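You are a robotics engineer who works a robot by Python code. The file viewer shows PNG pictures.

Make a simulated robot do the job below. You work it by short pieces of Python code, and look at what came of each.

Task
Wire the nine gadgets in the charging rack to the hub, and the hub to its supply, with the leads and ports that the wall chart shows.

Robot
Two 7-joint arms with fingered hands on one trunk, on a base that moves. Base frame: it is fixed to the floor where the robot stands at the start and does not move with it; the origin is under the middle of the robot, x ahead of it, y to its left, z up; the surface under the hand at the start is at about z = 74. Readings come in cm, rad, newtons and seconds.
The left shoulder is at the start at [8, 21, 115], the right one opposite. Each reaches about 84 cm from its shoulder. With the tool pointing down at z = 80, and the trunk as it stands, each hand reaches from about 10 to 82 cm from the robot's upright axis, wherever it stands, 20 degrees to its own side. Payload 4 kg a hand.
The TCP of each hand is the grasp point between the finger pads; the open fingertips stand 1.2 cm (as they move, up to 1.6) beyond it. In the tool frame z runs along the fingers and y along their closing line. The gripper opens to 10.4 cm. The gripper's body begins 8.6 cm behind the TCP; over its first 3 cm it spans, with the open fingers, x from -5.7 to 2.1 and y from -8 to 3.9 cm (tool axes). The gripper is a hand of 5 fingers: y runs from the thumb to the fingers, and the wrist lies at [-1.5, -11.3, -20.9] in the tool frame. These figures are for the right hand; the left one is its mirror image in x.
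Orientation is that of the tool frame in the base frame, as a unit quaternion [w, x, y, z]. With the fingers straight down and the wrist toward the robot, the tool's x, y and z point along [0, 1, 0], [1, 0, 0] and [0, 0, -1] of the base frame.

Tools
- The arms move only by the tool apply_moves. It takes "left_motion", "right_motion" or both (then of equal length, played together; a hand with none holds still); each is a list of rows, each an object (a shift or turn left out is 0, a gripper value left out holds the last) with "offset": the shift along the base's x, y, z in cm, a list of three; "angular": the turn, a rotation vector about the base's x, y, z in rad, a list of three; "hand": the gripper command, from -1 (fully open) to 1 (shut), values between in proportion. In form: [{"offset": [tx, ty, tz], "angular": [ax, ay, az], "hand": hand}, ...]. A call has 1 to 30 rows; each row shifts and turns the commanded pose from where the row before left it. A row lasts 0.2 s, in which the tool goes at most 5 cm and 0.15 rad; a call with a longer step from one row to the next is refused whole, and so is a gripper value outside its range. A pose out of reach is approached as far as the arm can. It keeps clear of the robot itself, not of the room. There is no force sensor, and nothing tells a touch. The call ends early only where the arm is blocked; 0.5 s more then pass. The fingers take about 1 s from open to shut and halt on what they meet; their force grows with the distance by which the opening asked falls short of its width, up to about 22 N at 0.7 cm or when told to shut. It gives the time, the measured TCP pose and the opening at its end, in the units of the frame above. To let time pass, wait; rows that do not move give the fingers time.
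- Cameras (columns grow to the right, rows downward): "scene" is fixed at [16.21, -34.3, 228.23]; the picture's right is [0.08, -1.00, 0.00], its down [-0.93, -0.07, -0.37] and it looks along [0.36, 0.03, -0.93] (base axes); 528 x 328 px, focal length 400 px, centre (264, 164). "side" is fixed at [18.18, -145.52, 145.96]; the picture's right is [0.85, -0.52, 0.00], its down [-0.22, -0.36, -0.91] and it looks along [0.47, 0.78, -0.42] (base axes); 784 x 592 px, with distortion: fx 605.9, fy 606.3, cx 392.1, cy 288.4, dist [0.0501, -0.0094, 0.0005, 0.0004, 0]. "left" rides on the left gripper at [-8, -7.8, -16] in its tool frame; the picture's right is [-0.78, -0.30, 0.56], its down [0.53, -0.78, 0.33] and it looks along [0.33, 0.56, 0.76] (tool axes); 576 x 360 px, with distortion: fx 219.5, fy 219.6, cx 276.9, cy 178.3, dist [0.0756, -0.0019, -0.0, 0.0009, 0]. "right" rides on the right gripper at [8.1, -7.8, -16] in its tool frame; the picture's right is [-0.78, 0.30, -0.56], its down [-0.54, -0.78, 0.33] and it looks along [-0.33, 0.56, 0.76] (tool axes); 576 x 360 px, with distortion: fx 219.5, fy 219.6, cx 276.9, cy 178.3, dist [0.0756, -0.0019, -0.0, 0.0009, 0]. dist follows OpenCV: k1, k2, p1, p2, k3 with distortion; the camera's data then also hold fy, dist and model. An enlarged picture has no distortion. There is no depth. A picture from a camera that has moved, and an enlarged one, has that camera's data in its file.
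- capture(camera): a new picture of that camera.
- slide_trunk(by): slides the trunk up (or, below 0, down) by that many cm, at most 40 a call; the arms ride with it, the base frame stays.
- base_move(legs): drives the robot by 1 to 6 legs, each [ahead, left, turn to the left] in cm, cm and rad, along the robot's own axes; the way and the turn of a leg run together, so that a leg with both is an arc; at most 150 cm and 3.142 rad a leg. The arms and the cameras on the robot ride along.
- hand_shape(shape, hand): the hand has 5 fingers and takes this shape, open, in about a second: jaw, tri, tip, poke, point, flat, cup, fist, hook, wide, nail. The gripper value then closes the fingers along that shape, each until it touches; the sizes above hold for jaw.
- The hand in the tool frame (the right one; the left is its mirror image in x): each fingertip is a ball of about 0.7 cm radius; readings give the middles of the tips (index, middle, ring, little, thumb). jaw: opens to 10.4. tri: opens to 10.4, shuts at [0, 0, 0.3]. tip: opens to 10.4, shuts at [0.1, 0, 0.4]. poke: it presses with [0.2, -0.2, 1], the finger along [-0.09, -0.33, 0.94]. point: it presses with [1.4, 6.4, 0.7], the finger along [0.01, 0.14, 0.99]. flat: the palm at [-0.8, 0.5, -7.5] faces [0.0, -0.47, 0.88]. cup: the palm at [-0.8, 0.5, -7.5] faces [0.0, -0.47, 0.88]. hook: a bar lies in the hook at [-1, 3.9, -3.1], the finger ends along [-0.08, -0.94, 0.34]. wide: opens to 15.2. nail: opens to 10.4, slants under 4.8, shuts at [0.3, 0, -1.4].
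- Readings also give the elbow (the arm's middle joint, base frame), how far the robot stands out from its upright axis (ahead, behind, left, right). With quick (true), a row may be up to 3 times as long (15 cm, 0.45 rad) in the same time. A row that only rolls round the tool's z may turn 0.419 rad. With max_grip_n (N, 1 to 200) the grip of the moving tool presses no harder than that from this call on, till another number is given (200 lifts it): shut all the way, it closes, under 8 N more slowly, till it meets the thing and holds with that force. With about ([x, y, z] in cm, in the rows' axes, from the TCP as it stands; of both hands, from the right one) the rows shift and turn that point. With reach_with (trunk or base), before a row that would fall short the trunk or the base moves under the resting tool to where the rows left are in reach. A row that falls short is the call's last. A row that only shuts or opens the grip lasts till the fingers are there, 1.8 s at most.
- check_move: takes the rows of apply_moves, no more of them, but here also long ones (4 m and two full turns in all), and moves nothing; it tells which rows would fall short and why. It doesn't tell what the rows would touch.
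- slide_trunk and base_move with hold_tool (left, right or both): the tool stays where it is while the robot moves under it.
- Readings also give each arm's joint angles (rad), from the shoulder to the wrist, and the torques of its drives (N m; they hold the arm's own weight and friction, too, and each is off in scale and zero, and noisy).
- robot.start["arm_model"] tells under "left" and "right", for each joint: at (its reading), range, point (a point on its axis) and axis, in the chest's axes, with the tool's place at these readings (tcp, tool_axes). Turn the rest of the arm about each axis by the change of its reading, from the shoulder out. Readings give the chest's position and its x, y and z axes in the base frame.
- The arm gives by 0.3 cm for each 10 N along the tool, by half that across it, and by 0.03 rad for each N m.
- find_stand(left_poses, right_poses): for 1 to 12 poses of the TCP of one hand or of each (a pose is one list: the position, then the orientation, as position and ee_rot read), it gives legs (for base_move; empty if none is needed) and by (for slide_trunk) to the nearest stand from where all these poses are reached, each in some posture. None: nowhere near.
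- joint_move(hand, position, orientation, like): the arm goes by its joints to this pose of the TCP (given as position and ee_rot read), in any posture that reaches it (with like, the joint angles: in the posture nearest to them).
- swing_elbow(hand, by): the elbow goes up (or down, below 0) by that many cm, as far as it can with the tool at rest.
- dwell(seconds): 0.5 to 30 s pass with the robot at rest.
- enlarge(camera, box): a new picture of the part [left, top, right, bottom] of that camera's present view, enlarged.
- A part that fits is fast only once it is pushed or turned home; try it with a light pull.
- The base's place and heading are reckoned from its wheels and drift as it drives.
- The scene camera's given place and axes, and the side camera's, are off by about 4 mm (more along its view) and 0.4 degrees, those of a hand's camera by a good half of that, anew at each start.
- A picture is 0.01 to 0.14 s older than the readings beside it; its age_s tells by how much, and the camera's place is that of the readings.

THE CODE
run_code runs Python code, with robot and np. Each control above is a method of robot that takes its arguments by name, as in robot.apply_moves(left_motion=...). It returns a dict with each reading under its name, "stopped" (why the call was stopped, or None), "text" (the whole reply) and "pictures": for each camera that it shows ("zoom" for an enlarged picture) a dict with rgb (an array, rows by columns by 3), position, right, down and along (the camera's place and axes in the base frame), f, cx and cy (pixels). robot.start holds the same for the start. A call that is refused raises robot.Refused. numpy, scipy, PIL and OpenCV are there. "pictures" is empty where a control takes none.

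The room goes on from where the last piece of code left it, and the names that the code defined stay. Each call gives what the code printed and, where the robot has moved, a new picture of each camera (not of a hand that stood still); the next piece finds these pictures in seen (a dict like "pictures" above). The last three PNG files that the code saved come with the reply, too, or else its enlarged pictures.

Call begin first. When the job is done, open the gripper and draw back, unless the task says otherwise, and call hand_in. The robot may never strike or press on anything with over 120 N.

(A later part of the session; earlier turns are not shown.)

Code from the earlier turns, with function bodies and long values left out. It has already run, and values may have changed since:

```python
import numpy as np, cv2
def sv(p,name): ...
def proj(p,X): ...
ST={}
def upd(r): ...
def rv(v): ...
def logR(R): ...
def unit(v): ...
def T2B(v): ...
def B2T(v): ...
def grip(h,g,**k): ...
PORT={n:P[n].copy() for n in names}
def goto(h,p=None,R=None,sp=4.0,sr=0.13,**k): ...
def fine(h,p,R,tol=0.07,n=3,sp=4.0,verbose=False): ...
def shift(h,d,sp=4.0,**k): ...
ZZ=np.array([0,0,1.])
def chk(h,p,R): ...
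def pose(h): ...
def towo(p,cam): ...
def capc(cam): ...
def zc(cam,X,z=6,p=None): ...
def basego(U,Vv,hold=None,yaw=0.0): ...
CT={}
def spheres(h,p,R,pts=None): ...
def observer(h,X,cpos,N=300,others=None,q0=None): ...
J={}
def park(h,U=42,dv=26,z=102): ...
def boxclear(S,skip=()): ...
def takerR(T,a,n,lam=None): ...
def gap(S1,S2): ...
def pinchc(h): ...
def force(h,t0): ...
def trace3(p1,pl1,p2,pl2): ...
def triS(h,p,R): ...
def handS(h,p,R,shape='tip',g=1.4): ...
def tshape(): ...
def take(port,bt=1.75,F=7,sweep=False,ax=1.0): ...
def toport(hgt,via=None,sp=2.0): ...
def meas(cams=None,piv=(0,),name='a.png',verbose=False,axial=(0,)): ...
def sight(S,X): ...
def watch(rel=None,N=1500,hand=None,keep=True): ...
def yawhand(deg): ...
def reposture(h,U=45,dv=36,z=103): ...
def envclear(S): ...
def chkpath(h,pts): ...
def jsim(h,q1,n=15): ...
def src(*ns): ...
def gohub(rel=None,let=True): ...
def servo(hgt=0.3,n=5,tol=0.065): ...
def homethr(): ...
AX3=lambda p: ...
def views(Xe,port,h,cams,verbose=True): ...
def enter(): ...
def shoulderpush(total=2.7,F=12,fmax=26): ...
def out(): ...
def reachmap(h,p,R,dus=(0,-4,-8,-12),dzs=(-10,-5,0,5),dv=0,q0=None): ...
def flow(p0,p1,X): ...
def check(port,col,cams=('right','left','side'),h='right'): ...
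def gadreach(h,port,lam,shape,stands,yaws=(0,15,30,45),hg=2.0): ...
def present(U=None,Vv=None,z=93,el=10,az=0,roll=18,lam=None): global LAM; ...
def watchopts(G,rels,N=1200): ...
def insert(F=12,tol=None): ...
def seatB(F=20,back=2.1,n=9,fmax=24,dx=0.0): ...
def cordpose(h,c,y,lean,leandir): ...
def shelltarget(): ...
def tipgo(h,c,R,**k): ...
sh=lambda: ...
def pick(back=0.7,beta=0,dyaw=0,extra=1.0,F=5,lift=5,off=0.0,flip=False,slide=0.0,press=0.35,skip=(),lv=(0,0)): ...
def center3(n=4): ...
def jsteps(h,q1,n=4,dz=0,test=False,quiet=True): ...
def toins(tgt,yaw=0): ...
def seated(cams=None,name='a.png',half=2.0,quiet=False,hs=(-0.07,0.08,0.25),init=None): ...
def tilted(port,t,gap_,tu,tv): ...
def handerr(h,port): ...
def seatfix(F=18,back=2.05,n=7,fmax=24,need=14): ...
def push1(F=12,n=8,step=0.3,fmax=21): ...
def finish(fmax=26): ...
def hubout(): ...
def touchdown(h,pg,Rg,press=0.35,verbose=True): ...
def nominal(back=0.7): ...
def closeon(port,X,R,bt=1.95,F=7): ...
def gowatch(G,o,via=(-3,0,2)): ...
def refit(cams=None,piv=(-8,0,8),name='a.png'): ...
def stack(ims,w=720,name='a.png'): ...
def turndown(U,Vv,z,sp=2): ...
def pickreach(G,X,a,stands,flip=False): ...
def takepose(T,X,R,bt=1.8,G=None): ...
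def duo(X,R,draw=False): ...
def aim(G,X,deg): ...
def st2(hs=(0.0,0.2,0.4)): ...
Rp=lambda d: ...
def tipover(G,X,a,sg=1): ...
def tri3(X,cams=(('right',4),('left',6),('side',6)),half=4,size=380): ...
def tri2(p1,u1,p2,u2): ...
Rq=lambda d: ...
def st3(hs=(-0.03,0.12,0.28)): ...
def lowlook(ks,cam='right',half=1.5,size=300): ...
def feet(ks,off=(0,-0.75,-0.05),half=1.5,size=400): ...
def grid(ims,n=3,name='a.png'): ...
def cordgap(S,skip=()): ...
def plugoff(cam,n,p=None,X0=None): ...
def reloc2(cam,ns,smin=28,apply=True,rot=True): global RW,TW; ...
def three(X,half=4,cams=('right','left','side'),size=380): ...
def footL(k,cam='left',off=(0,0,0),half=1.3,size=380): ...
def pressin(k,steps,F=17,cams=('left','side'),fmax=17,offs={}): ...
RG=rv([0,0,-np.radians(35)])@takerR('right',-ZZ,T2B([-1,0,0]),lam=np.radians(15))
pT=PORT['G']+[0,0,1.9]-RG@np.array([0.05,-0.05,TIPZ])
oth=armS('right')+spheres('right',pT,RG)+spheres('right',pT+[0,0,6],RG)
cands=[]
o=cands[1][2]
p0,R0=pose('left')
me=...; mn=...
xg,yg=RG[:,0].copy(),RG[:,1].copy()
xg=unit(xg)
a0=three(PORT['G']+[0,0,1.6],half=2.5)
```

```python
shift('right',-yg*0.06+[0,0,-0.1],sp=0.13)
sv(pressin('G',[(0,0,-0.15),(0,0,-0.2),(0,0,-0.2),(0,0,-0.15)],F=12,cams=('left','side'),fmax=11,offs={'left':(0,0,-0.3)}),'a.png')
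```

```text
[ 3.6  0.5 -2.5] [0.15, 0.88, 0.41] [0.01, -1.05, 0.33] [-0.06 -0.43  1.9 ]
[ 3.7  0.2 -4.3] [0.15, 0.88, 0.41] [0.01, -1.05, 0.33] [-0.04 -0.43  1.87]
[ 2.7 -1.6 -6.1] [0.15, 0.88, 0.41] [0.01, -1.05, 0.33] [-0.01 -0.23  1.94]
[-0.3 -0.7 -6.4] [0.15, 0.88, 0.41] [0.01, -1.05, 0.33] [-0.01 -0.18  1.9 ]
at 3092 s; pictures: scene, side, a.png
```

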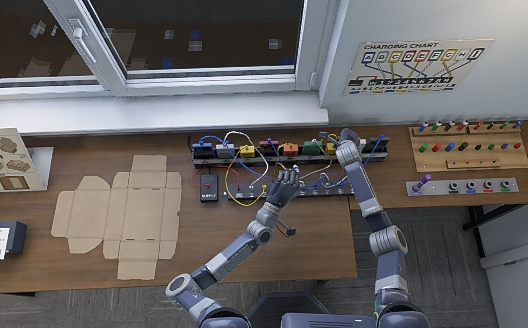

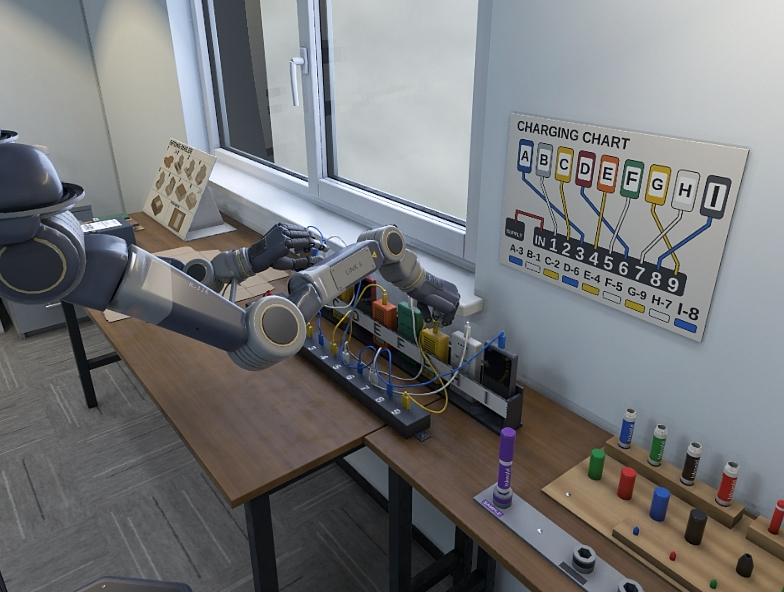

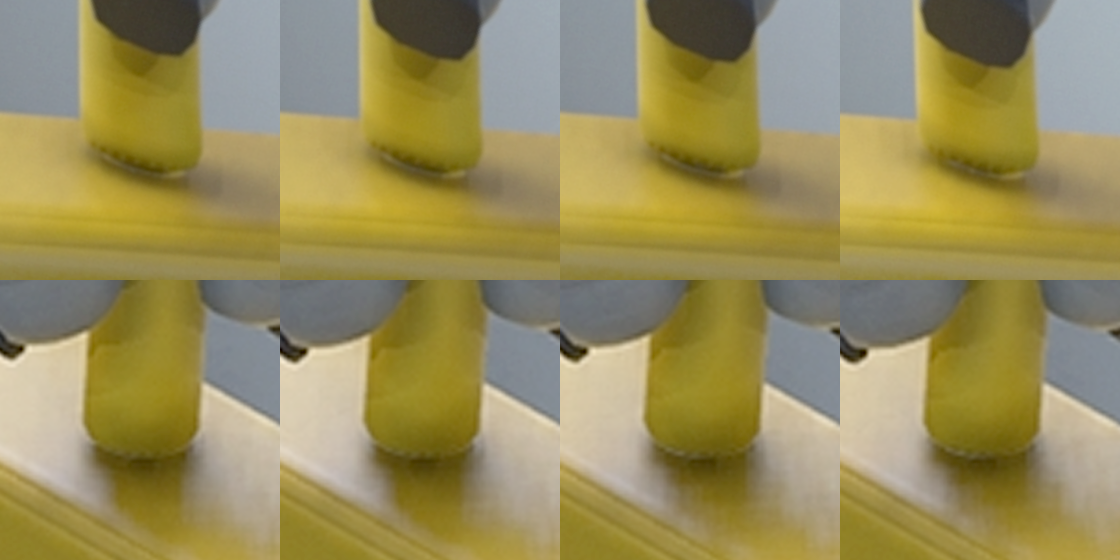

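```python
yT=B2T(yg); d=lambda a,z:(-yT[0]*a,-yT[1]*a,z)
sv(pressin('G',[d(0.08,-0.15),d(0.05,-0.18),d(0,-0.18),d(0,-0.15)],F=None,cams=('left','side'),fmax=12.5,offs={'left':(0,0,-0.3)}),'a.png')
```

```text
[-1.  -0.2 -7.1] [0.15, 0.88, 0.41] [0.01, -1.05, 0.33] [-0.08 -0.29  1.81]
[  2.5   0.3 -11. ] [0.15, 0.88, 0.41] [0.01, -1.05, 0.33] [-0.08 -0.25  1.77]
[  4.    0.4 -13.7] [0.15, 0.88, 0.41] [0.01, -1.05, 0.33] [ 0.05 -0.29  1.75]
at 3094 s; pictures: scene, side, a.png
```

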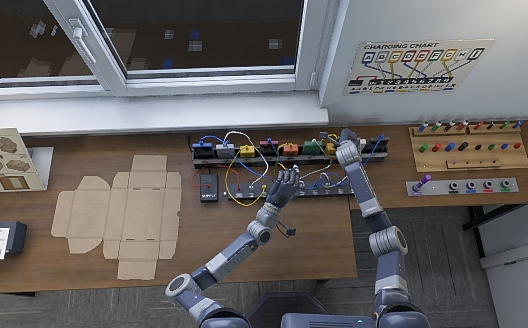

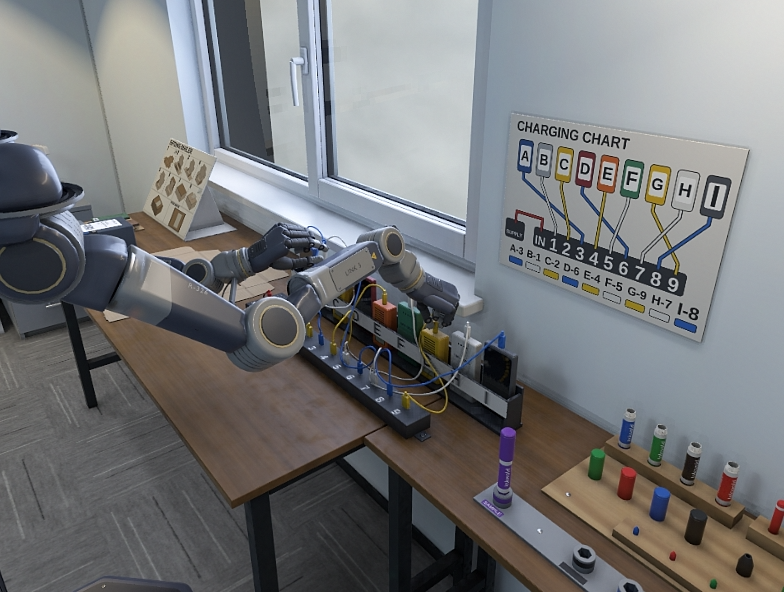

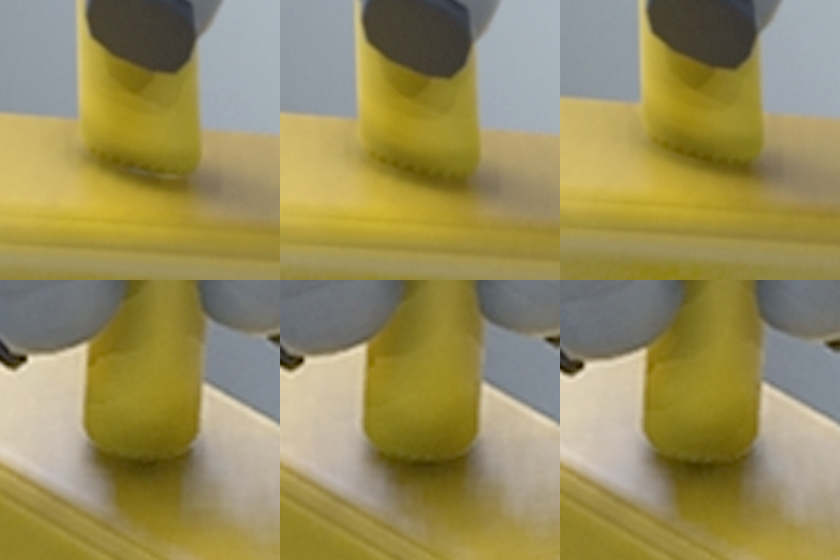

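```python
shift('right',[0,0,0.45],sp=0.13); print(force('right',J['t0']))
grip('right',0.6); print(ST['right_fingertips'][0],ST['right_fingertips'][4])
shift('right',-xg*0.4+[0,0,0.8],sp=0.4); shift('right',-xg*0.5+[0,0,2.2],sp=0.7); shift('right',-xg*0.2+[0,0,5],sp=1.3); shift('right',T2B([-3,-1,4]),sp=2)
robot.dwell(seconds=0.5)
sv(np.vstack([np.hstack([footL(k,c,off=(0,0,-0.3) if c=='left' else (0,0,0),size=280) for k in('E','F','G','H')]) for c in('left','side')]),'a.png')
```

```text
[ 0.6  0.2 -6.4]
[-0.04, 1.83, 0.41] [0.01, -1.94, 0.26]
at 3102 s; pictures: scene, right, side, a.png
```

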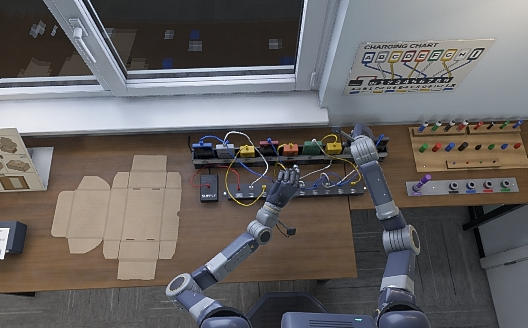

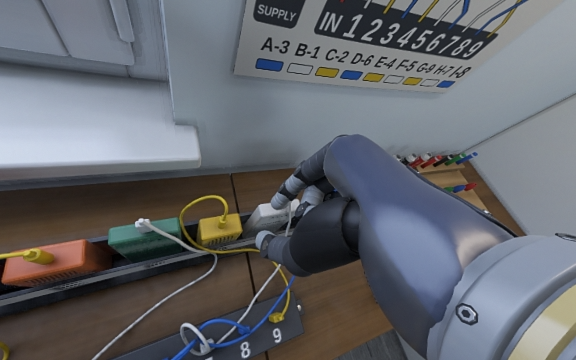

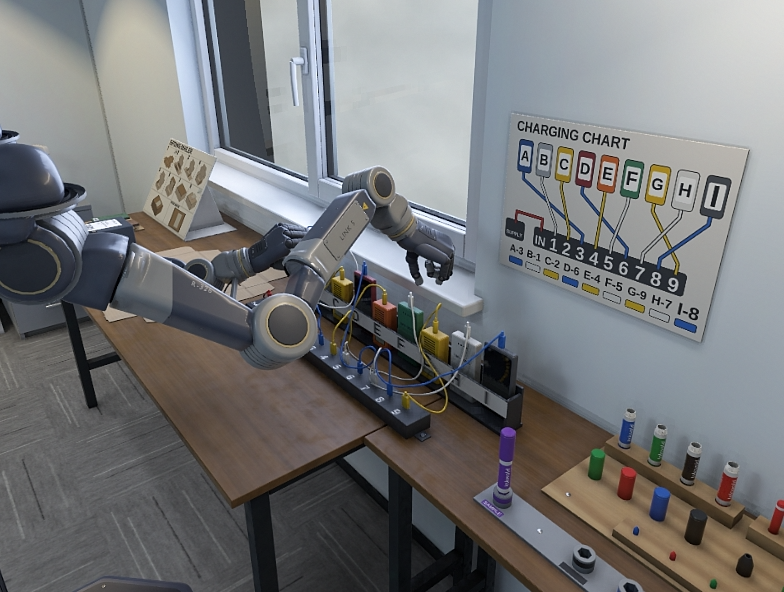

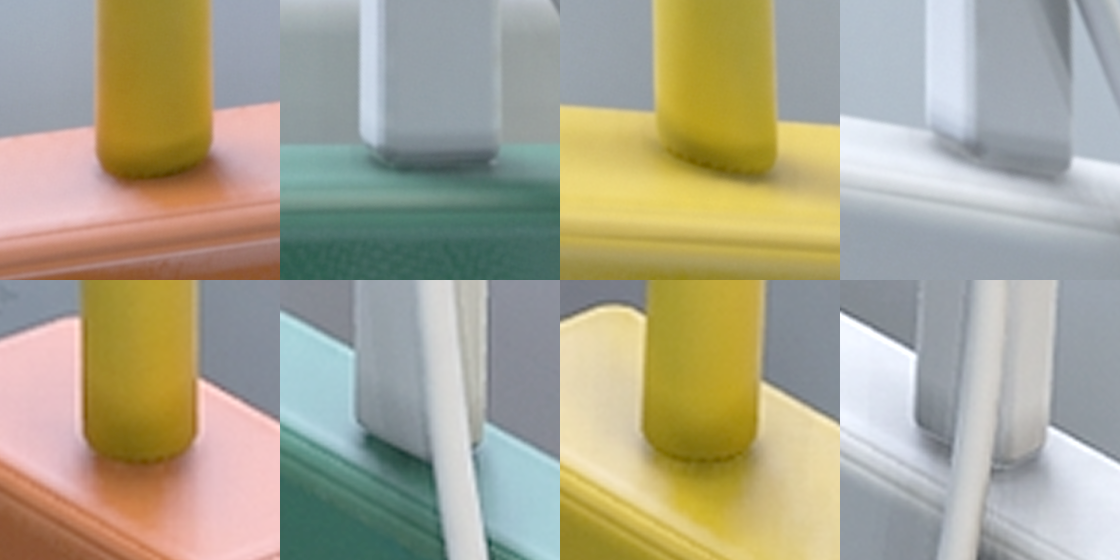

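```python
shift('right',T2B([-22,-3,4]),sp=3)
shift('left',T2B([-14,14,3]),sp=3); park('left',U=42,dv=32,z=104)
basego(-8,-30)
ob=observer('right',PORT['4']+[0,0,0.5],PORT['4']+T2B([-26,0,8]),N=1500,q0=ST['right_joint angles'])
ob=[o for o in ob if o[4]>4 and B2T(o[1])[2]>92]
for o in ob[:6]:
    c=chk('right',o[1]+T2B([-5,0,4]),o[2]); print(B2T(o[1]).round(0),B2T(o[1]+o[2]@CT['right'][0]).round(0),[B2T(o[2][:,i]).round(2).tolist() for i in range(3)],c[:40])
print(B2T(pose('right')[0]),B2T(pose('left')[0]))
```

```text
goto err left [-2.6   8.14 -0.18] [-0.14  0.6   0.29] ["left hand out of reach, approached as far as the arm can: row 7 (row 7: the arm would meet the robot's body; short by 0.7 cm and 0.07 rad)"]
base [ -7.63 -30.59  -0.01] None
[ 39.82 -54.57 103.28] [ 35.22  -6.72 104.12]
at 3110 s; pictures: scene, right, left, side
```

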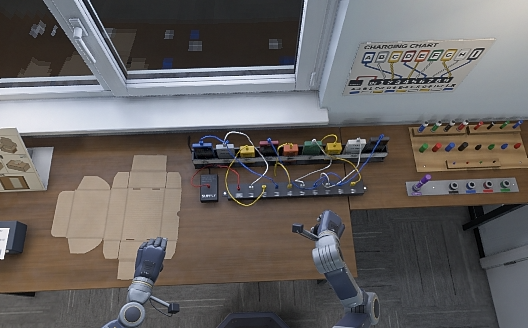

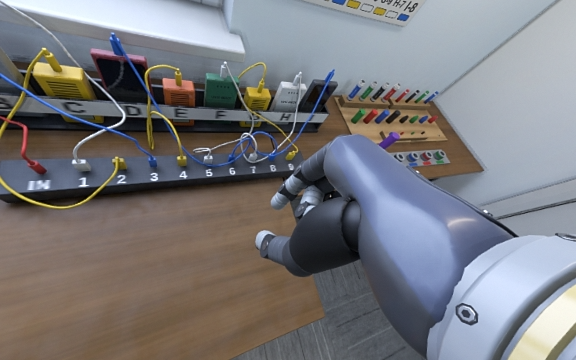

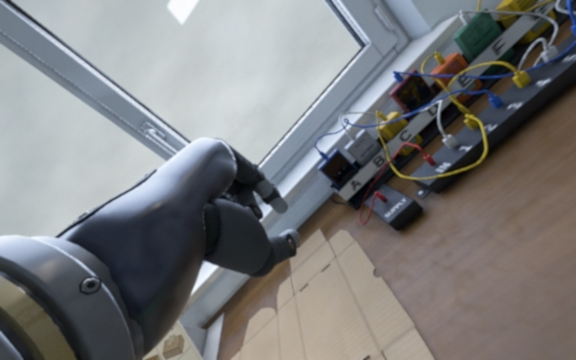

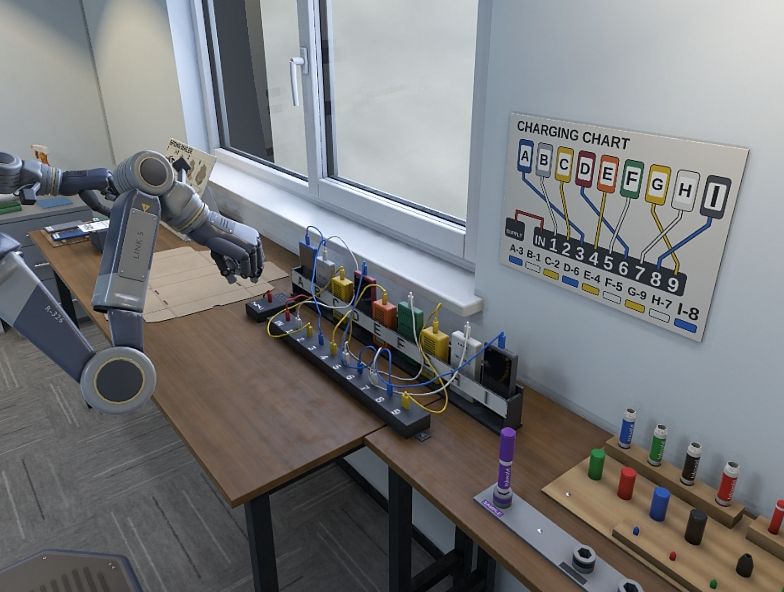

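```python
ob=observer('right',PORT['4']+[0,0,0.5],PORT['4']+T2B([-22,0,8]),N=1500,q0=ST['right_joint angles'])
print(len(ob)); ob=[o for o in ob if o[4]>3.5]
for o in ob[:8]:
    c=chk('right',o[1]+T2B([-8,0,4]),o[2]); print(B2T(o[1]).round(0),B2T(o[1]+o[2]@CT['right'][0]).round(0),[B2T(o[2][:,i]).round(2).tolist() for i in range(3)],c[:40])
print(ST['right_joint angles'],B2T(ST['right_elbow']))
```

```text
25
[ 56. -53.  95.] [ 39. -50.  86.] [[0.05, 0.25, -0.97], [0.46, 0.85, 0.24], [0.89, -0.46, -0.07]] every row is in reach
[ 52. -57.  94.] [ 36. -50.  85.] [[0.16, 0.36, -0.92], [0.59, 0.71, 0.38], [0.79, -0.6, -0.1]] every row is in reach
[ 55. -45.  94.] [ 37. -48.  88.] [[-0.3, 0.55, -0.78], [0.09, 0.83, 0.55], [0.95, 0.09, -0.29]] every row is in reach
[ 50. -55.  94.] [ 34. -47.  86.] [[0.08, 0.25, -0.97], [0.71, 0.67, 0.23], [0.7, -0.7, -0.12]] every row is in reach
[ 53. -56.  94.] [ 36. -52.  86.] [[0.04, 0.27, -0.96], [0.53, 0.81, 0.25], [0.85, -0.52, -0.11]] every row is in reach
[ 53. -57.  95.] [ 38. -46.  91.] [[0.02, 0.47, -0.88], [0.82, 0.49, 0.28], [0.57, -0.73, -0.38]] every row is in reach
[0.716, 0.812, -0.768, 2.093, 0.354, -1.983, 1.018] [ 12.11 -67.32  98.45]
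at 3110 s; pictures: scene, side
```

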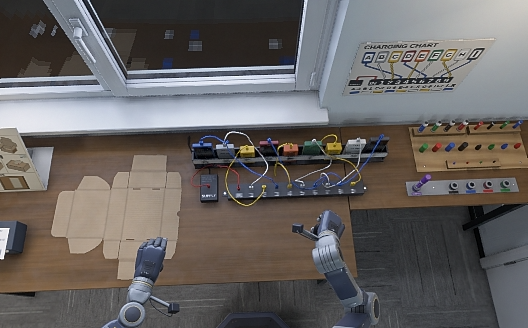

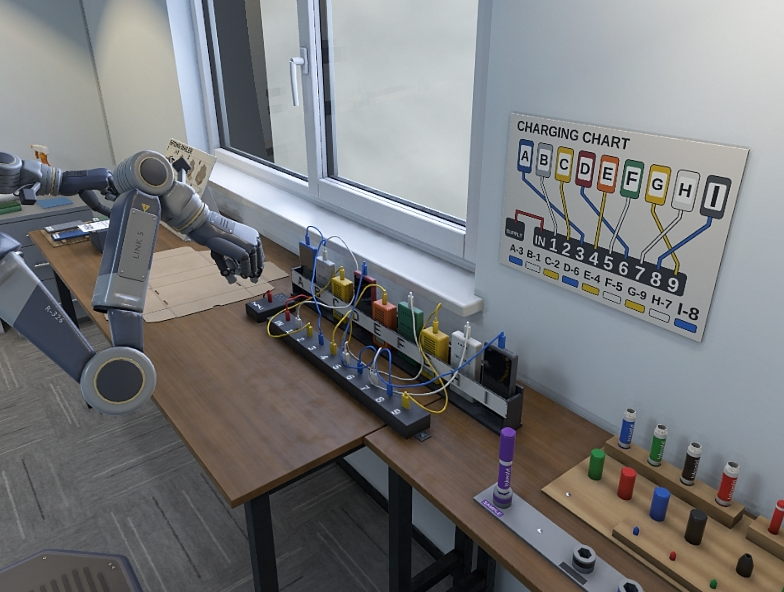

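```python
o=ob[0]; RV_=o[2]
goto('right',o[1]+T2B([-8,0,6]),RV_)
print(ST['right_joint angles'],B2T(ST['right_elbow']),B2T(capc('right')['position']))
```

```text
[1.223, 1.077, -2.086, 1.936, -1.016, -0.829, 0.656] [  3.92 -77.83 106.96] [ 30.91 -50.26  92.29]
at 3114 s; pictures: scene, right, side
```

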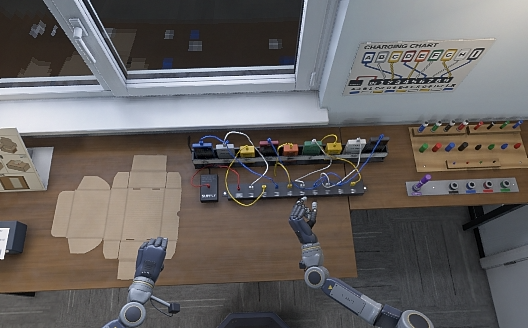

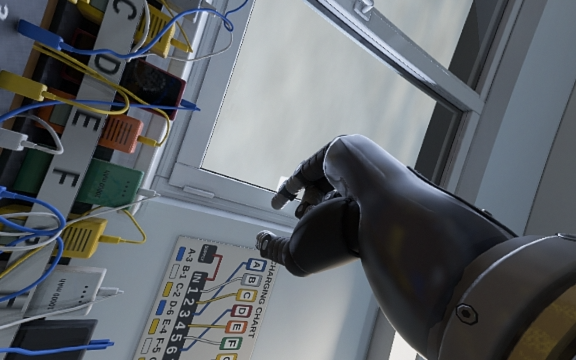

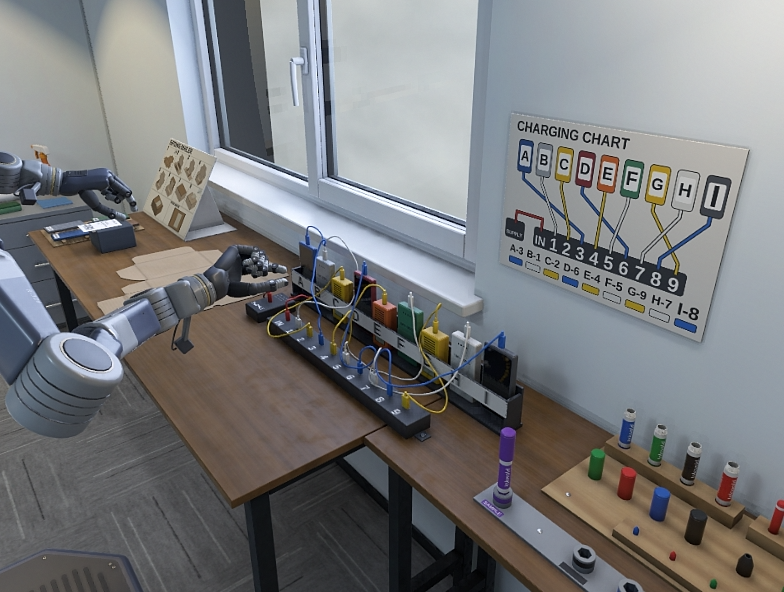

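```python
shift('right',T2B([5,0,-9]),sp=2.5); print(B2T(ST['right_elbow']),B2T(capc('right')['position']))
off=(0,0,-0.15)
shift('right',T2B([0,-14,0]),sp=3); F3=feet(['7','8','9'],off=off)
shift('right',T2B([0,14,0]),sp=3); F2=feet(['4','5','6'],off=off)
shift('right',T2B([0,14,0]),sp=3); F1=feet(['1','2','3'],off=off)
shift('right',T2B([0,13,0]),sp=3); F0=feet(['SUP','IN','1'],off=off)
grid(F0+F1+F2+F3)
```

```text
[  7.35 -74.45 103.17] [ 35.87 -50.12  83.05]
at 3125 s; pictures: scene, right, side, a.png
```

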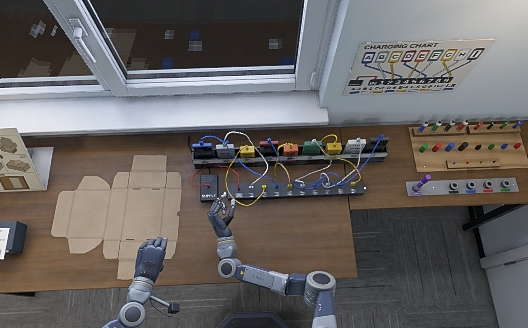

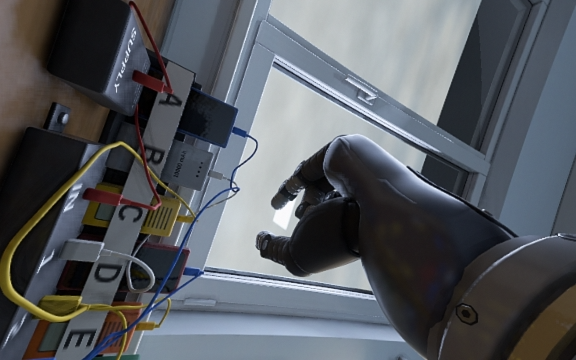

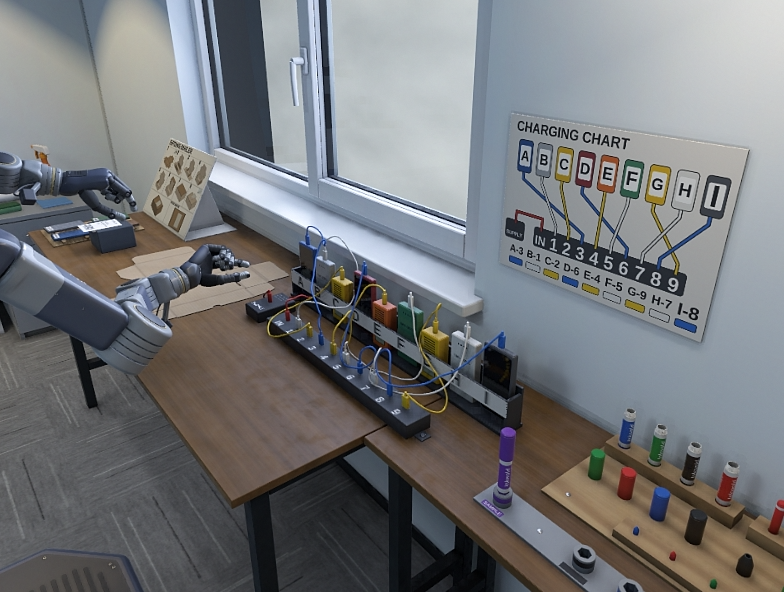

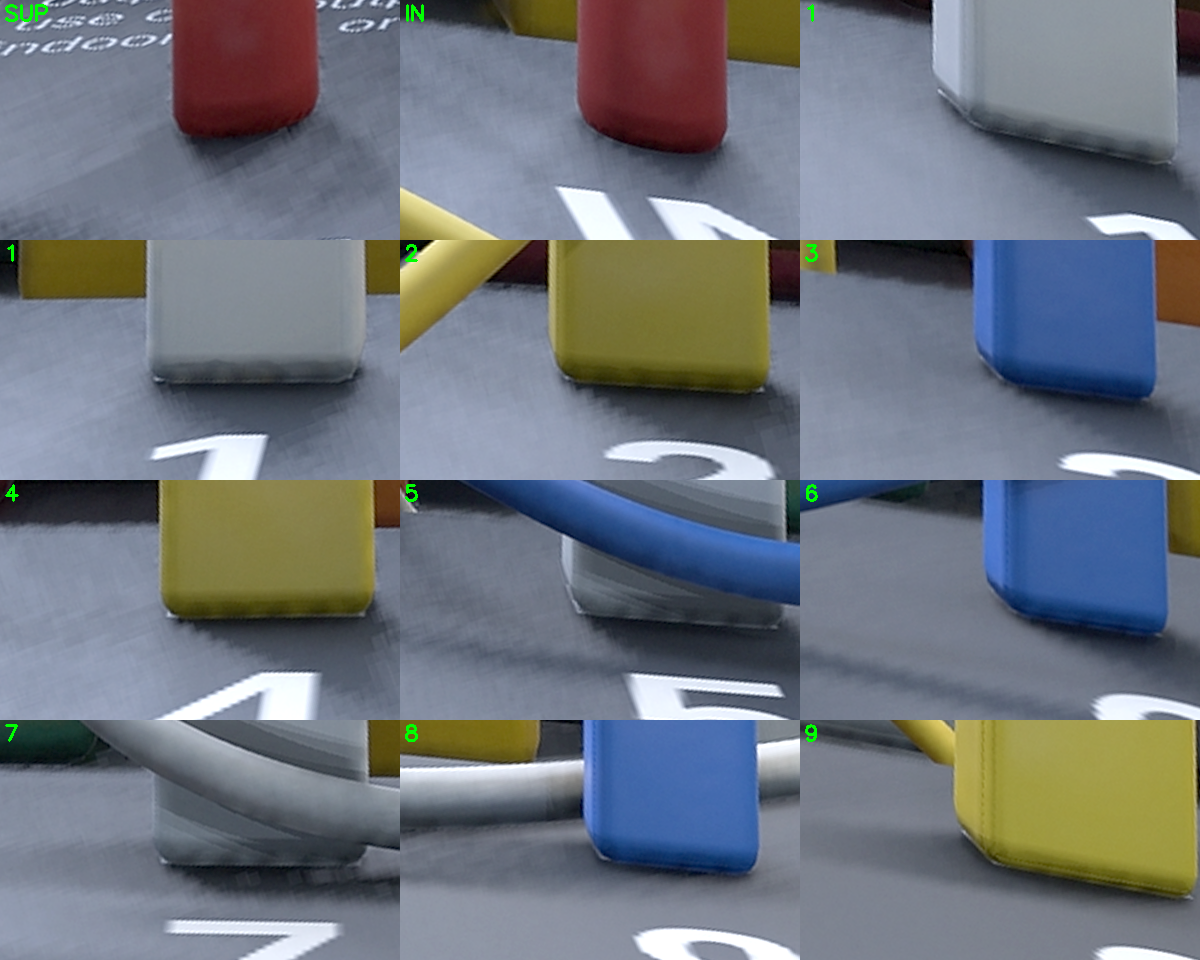

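```python
shift('right',T2B([0,0,11]),sp=3); shift('right',T2B([6,0,0]),sp=3); print(B2T(pose('right')[0]),B2T(capc('right')['position']))
off=(0,-0.2,-0.15)
F=feet(['A','B','C'],off=off,half=1.4)
shift('right',T2B([0,-24,0]),sp=3); F+=feet(['D','E','F'],off=off,half=1.4)
shift('right',T2B([-1,-23,0]),sp=3); F+=feet(['G','H','I'],off=off,half=1.4)
grid(F)
```

```text
[ 58.67 -25.7  103.41] [ 41.79 -23.07  94.67]
at 3133 s; pictures: scene, right, side, a.png
```

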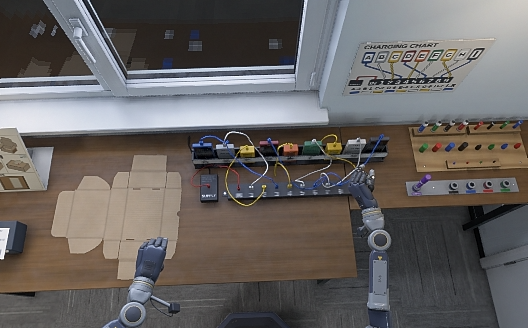

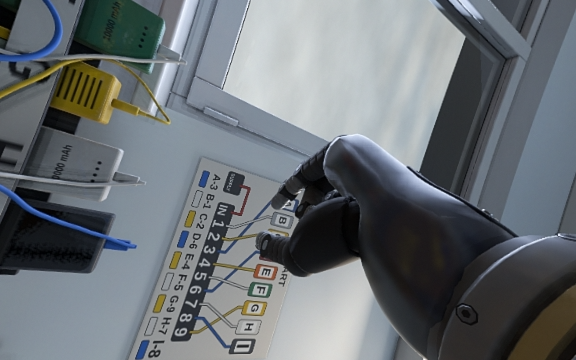

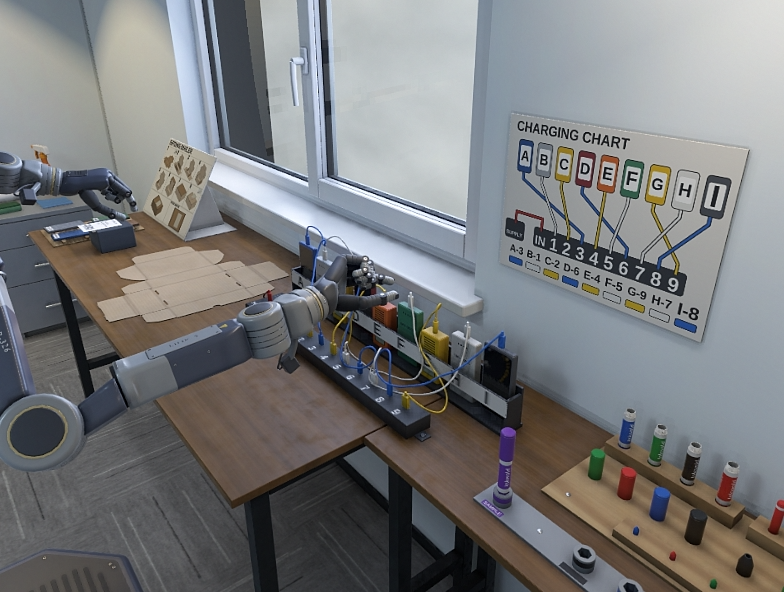

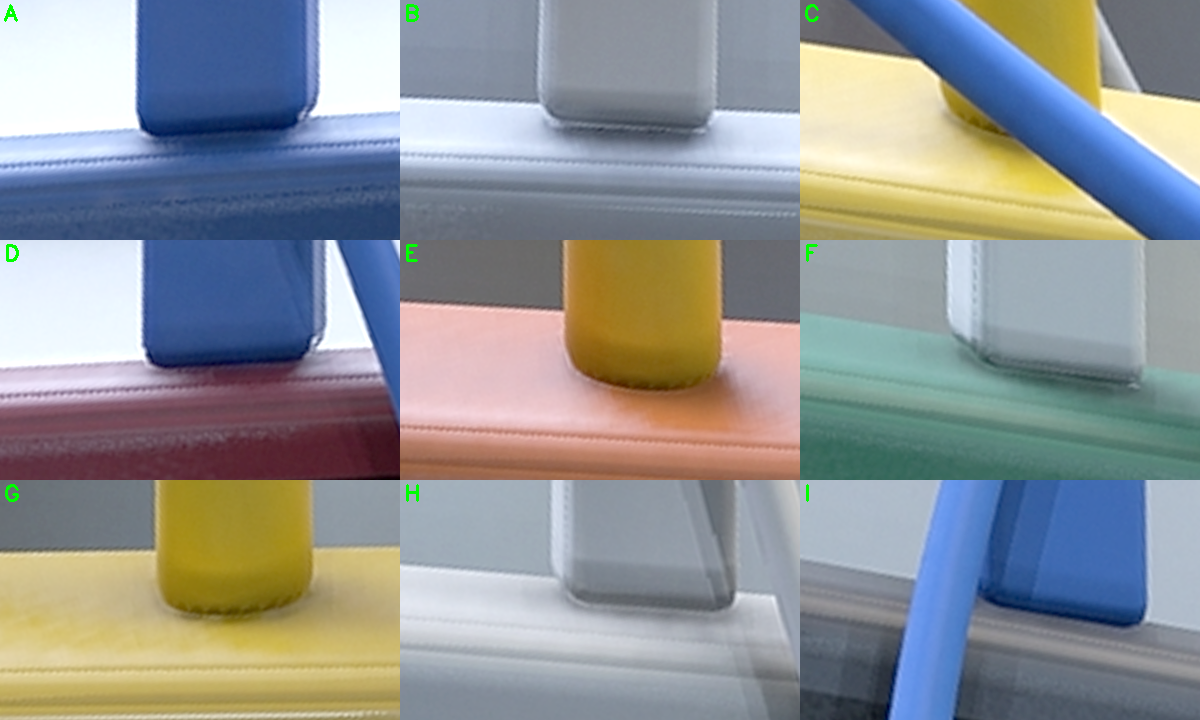

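```python
shift('right',T2B([1,0,-2.5]),sp=3); F=feet(['H'],off=off,half=1.0)
shift('right',T2B([0,15,0]),sp=3); F+=feet(['F'],off=off,half=1.0)
shift('right',T2B([0,20,0]),sp=3); F+=feet(['C'],off=off,half=1.0)+feet(['B'],off=off,half=1.0)
shift('right',T2B([0,13,0]),sp=3); F+=feet(['B','A'],off=off,half=1.0)
print(B2T(pose('right')[0]),B2T(capc('right')['position']))
grid(F)
```

```text
[ 59.03 -24.97 100.11] [ 41.9  -22.19  91.63]
at 3141 s; pictures: scene, right, side, a.png
```

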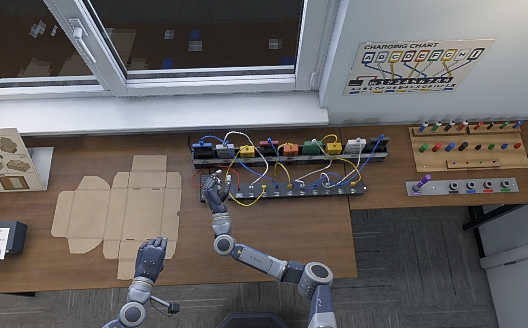

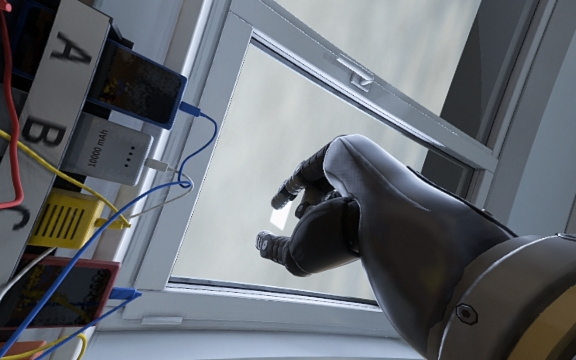

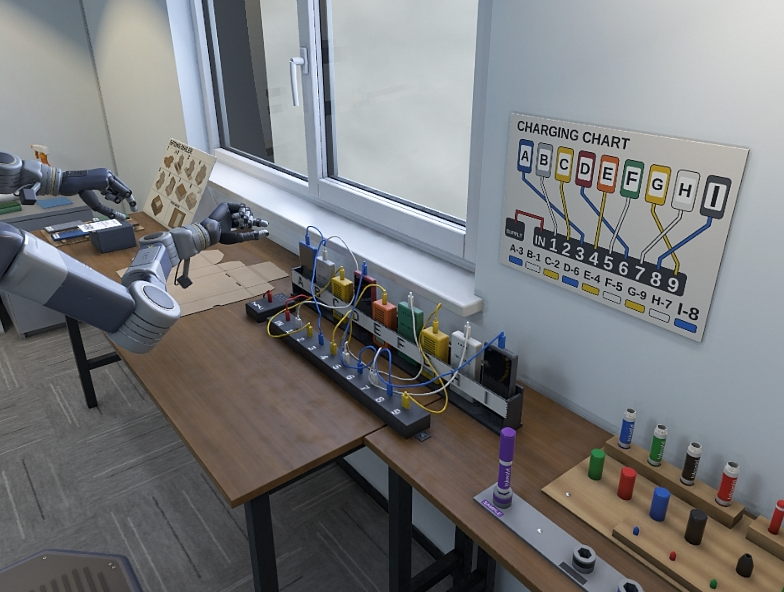

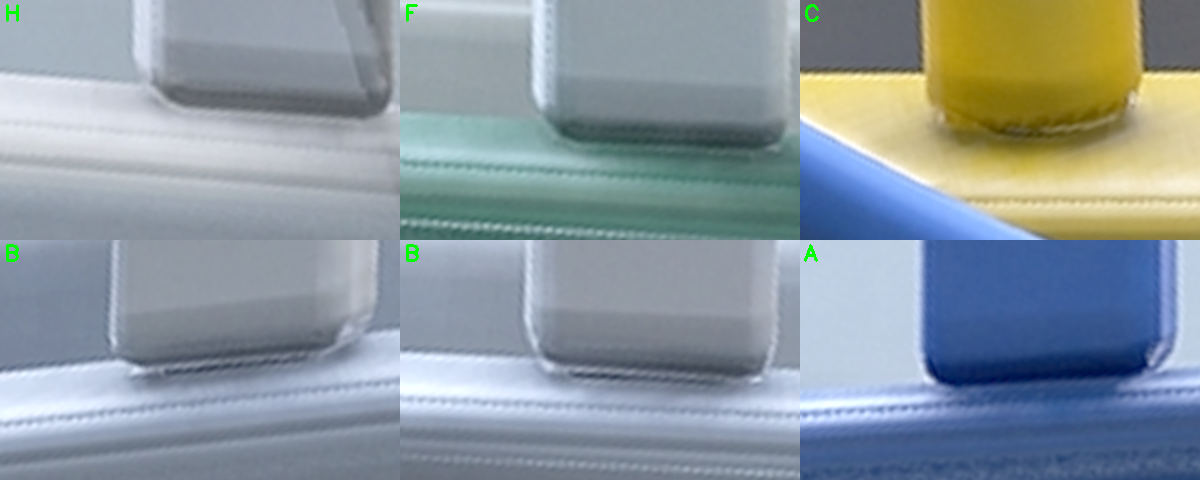

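```python
shift('right',T2B([-14,-18,3]),sp=3)
pS=zc('side',T2B([74,-25,88]),6); sv(pS,'a.png')
pz=towo(robot.enlarge(camera='scene',box=[188,118,276,173])['pictures']['zoom'],'scene'); sv(pz,'b.png')
pR=zc('right',T2B([74,-25,90]),3); sv(pR,'c.png')
```

```text
at 3144 s; pictures: scene, right, side, a.png, b.png, c.png
```

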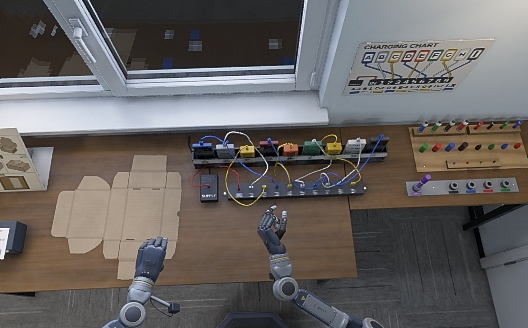

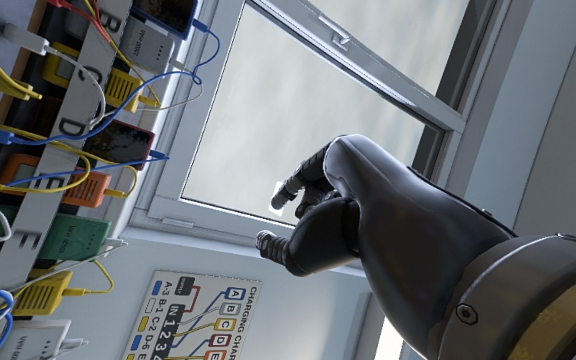

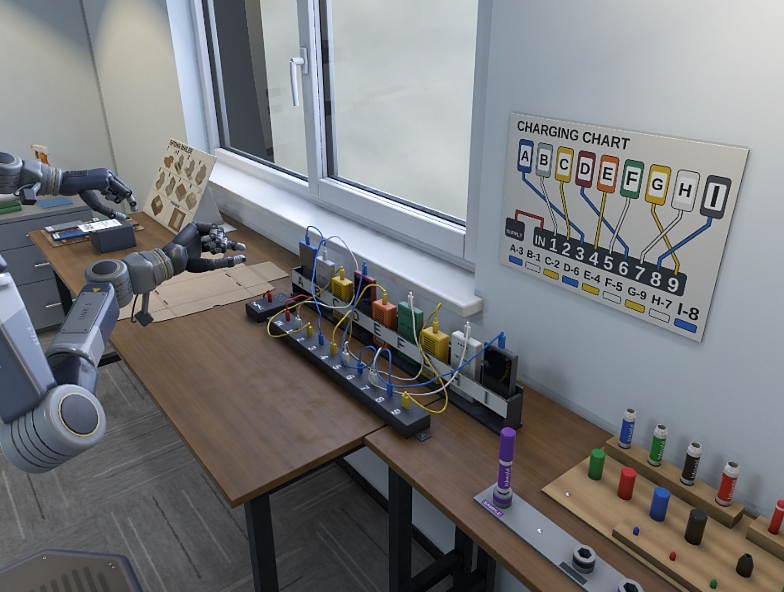

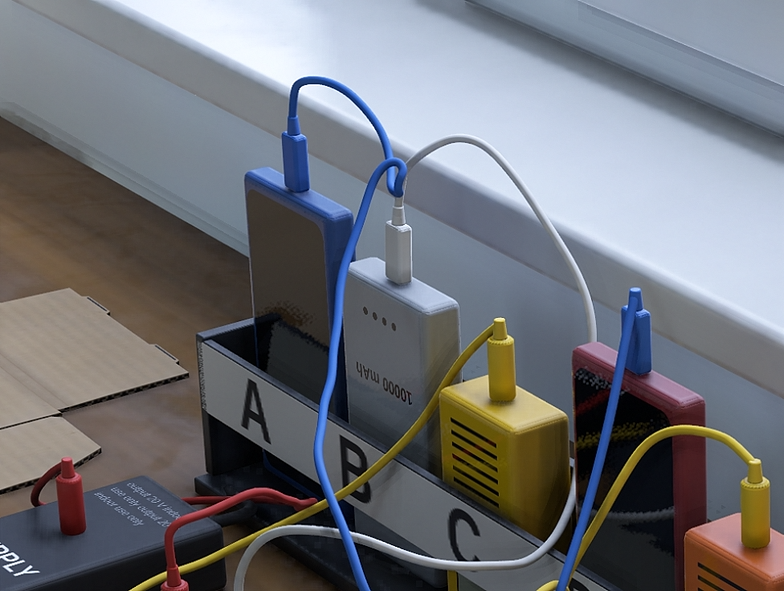

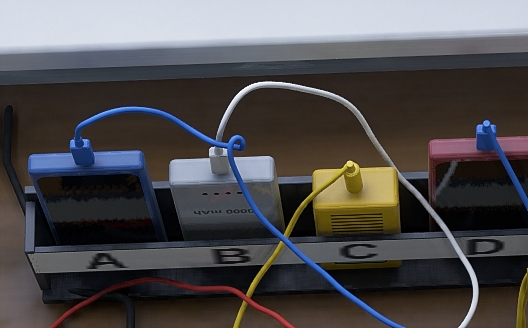

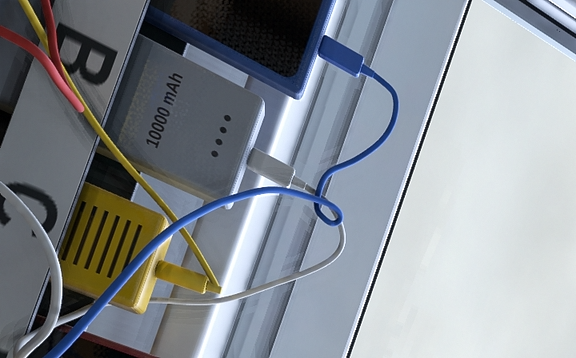

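```python
CD={}
CD['bA']=trace3(pS,[(293,120),(294,92),(305,80),(330,83),(360,103),(383,135),(390,170),(393,190),(401,188),(402,168),(393,162),(378,175),(360,220),(343,275),(335,350),(322,420),(319,460),(330,510),(362,588)],pz,[(79,138),(82,125),(105,113),(135,108),(165,116),(195,133),(220,144),(238,147),(243,142),(237,137),(231,143),(232,165),(250,200),(280,235),(320,270),(360,300),(400,327)])
CD['wB']=trace3(pS,[(399,205),(403,175),(420,155),(450,139),(475,141),(510,172),(550,230),(580,280),(592,330)],pz,[(219,146),(222,122),(238,96),(265,85),(300,88),(335,97),(358,115),(385,158)])
CD['yC']=trace3(pS,[(495,328),(460,362),(420,425),(380,465),(330,500),(280,525)],pz,[(348,166),(320,190),(290,225),(265,265),(245,305),(237,326)])
for k,v in CD.items(): print(k,np.array([B2T(x) for x in v[::max(1,len(v)//26)]]).round(1).tolist())
# check against the hand camera
im=pR['rgb'].copy()
for k,v in CD.items():
    for x in v[::2]:
        u=proj(pR,x); cv2.circle(im,(int(u[0]),int(u[1])),1,(0,255,0),-1)
sv(im,'a.png')
c=[PORT[n]+[0,0,z] for n in ('A','C','D') for z in(0.5,1.3,2.1,2.9,3.4)]; PLG=(np.array(c),np.full(len(c),0.7))
res=[]
for hh in('right','left'):
    m=1 if hh=='right' else -1
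    for yw in (0,-75,-90,-105,75,90,105,180):
        for lm in range(-80,81,10):
            R=rv([0,0,-m*np.radians(yw)])@takerR(hh,-ZZ,T2B([-1,0,0]),lam=np.radians(lm)); p=PORT['B']+[0,0,1.85]-R@[0,0,0.33]
            S=handS(hh,p,R,'tip',1.3 if yw in(0,180) else 1.55); bc=min(boxclear(S).values()); pg=gap(S,PLG)
            if bc<0.5 or pg<0.6: continue
            cg=cordgap(S); res.append((min(cg.values()),hh,yw,lm,cg,round(bc,1),round(pg,1),B2T(R[:,2]).round(2).tolist()))
res.sort(key=lambda x:-x[0])
for r_ in res[:16]: print(r_)
```

```text
bA [[75.3, -15.6, 93.3], [75.4, -15.9, 94.5], [75.7, -16.7, 95.0], [76.0, -17.7, 95.1], [76.4, -18.9, 94.7], [76.3, -20.1, 94.4], [76.5, -21.0, 93.6], [76.2, -21.8, 92.7], [75.7, -23.0, 92.3], [75.0, -24.0, 92.5], [74.7, -24.8, 92.7], [74.5, -25.5, 92.9], [74.4, -25.7, 93.5], [74.6, -25.6, 93.6], [74.6, -25.4, 93.8], [74.3, -25.1, 93.9], [73.7, -25.1, 93.6], [73.0, -25.1, 92.3], [71.9, -25.8, 91.0], [70.7, -26.9, 90.5], [69.6, -28.0, 88.6], [68.3, -29.7, 87.9], [67.1, -31.5, 88.1], [65.8, -33.0, 87.5], [64.6, -34.7, 87.1], [64.7, -34.9, 85.2], [65.7, -34.8, 81.7]]
wB [[75.3, -24.2, 92.0], [75.3, -24.2, 92.3], [75.3, -24.3, 92.7], [75.4, -24.4, 93.0], [75.6, -24.4, 93.2], [75.7, -24.5, 93.4], [75.9, -24.5, 93.6], [76.0, -24.7, 93.8], [76.3, -24.9, 94.0], [76.6, -25.1, 94.2], [76.8, -25.3, 94.3], [77.1, -25.5, 94.5], [77.3, -25.6, 94.5], [77.1, -25.8, 94.6], [77.3, -26.1, 94.6], [77.4, -26.4, 94.6], [77.5, -26.7, 94.7], [77.8, -26.9, 94.3], [78.0, -27.2, 94.0], [78.2, -27.6, 93.7], [78.4, -27.9, 93.5], [78.1, -28.3, 93.6], [78.4, -28.6, 93.0], [78.6, -28.9, 92.4], [78.9, -29.3, 91.8], [79.1, -29.6, 91.2], [78.9, -30.0, 91.4], [79.0, -30.4, 90.9], [79.1, -30.7, 90.4], [79.2, -31.1, 90.0], [79.3, -31.4, 89.5], [79.3, -31.6, 89.0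], [79.1, -31.9, 89.1], [79.1, -32.1, 88.7], [79.1, -32.3, 88.2], [79.1, -32.6, 87.7], [78.9, -32.8, 87.8], [78.6, -33.3, 88.0], [78.3, -33.7, 88.2], [78.0, -34.1, 88.5], [77.8, -34.5, 88.7], [77.5, -34.9, 88.9], [77.2, -35.3, 89.1]]
yC [[74.7, -31.9, 88.7], [74.5, -31.5, 88.2], [74.3, -31.1, 87.8], [74.1, -30.8, 87.3], [74.3, -30.6, 87.3], [74.1, -30.2, 86.8], [73.8, -29.8, 86.0], [73.9, -29.6, 85.9], [73.7, -29.2, 85.1], [73.4, -28.7, 84.3], [73.2, -28.3, 83.5], [73.3, -28.1, 83.4], [73.0, -27.8, 82.9], [72.6, -27.4, 82.4], [72.3, -27.1, 82.0], [72.0, -26.8, 81.5], [71.6, -26.4, 81.1], [71.2, -26.1, 80.6], [71.2, -26.0, 80.6], [70.8, -25.7, 80.2], [70.3, -25.4, 79.8], [69.8, -25.1, 79.6], [69.9, -25.1, 79.5], [69.4, -24.8, 79.3], [68.9, -24.6, 79.0], [68.9, -24.6, 79.0], [68.4, -24.3, 78.8], [68.4, -24.3, 78.8], [68.4, -24.3, 78.8], [68.4, -24.3, 78.8]]
(0.5, 'right', -105, 60, {'bA': 0.5, 'wB': 1.3, 'yC': 5.0}, 1.0, 2.3, [-0.84, -0.22, -0.5])
(0.4, 'right', -105, -80, {'bA': 0.4, 'wB': 1.4, 'yC': 3.5}, 1.0, 3.5, [0.95, 0.25, -0.17])
(0.4, 'right', -105, -70, {'bA': 0.4, 'wB': 1.4, 'yC': 3.9}, 1.0, 3.7, [0.91, 0.24, -0.34])
(0.4, 'left', 105, 40, {'bA': 0.4, 'wB': 1.2, 'yC': 4.8}, 1.1, 4.4, [0.62, 0.17, -0.77])
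(0.4, 'left', 105, 50, {'bA': 0.4, 'wB': 1.3, 'yC': 4.6}, 1.1, 4.3, [0.74, 0.2, -0.64])
(0.3, 'right', -105, -60, {'bA': 0.3, 'wB': 1.4, 'yC': 4.3}, 1.0, 4.0, [0.84, 0.22, -0.5])
(0.3, 'right', -105, -50, {'bA': 0.3, 'wB': 1.3, 'yC': 4.6}, 1.0, 4.3, [0.74, 0.2, -0.64])
(0.3, 'left', 90, 30, {'bA': 0.3, 'wB': 1.1, 'yC': 4.9}, 1.2, 3.1, [0.5, -0.0, -0.87])
(0.3, 'left', 105, 30, {'bA': 0.3, 'wB': 1.1, 'yC': 4.9}, 1.2, 4.0, [0.48, 0.13, -0.87])
(0.3, 'left', 105, 60, {'bA': 0.3, 'wB': 1.4, 'yC': 4.3}, 1.1, 4.0, [0.84, 0.22, -0.5])
(0.3, 'left', 180, -30, {'bA': 0.3, 'wB': 0.7, 'yC': 6.1}, 1.1, 3.5, [-0.0, -0.5, -0.87])
(0.2, 'right', -90, -40, {'bA': 0.2, 'wB': 1.2, 'yC': 4.9}, 1.1, 3.3, [0.64, -0.0, -0.77])
(0.2, 'right', -90, 60, {'bA': 0.4, 'wB': 0.2, 'yC': 4.9}, 1.0, 3.4, [-0.87, 0.0, -0.5])
(0.2, 'right', -105, 50, {'bA': 0.2, 'wB': 0.6, 'yC': 5.0}, 1.1, 2.3, [-0.74, -0.2, -0.64])
(0.2, 'left', -75, 60, {'bA': 0.2, 'wB': 0.7, 'yC': 5.0}, 1.0, 3.1, [-0.84, -0.22, -0.5])
(0.2, 'left', 90, 40, {'bA': 0.2, 'wB': 1.2, 'yC': 4.9}, 1.1, 3.3, [0.64, -0.0, -0.77])
at 3144 s; pictures: a.png
```

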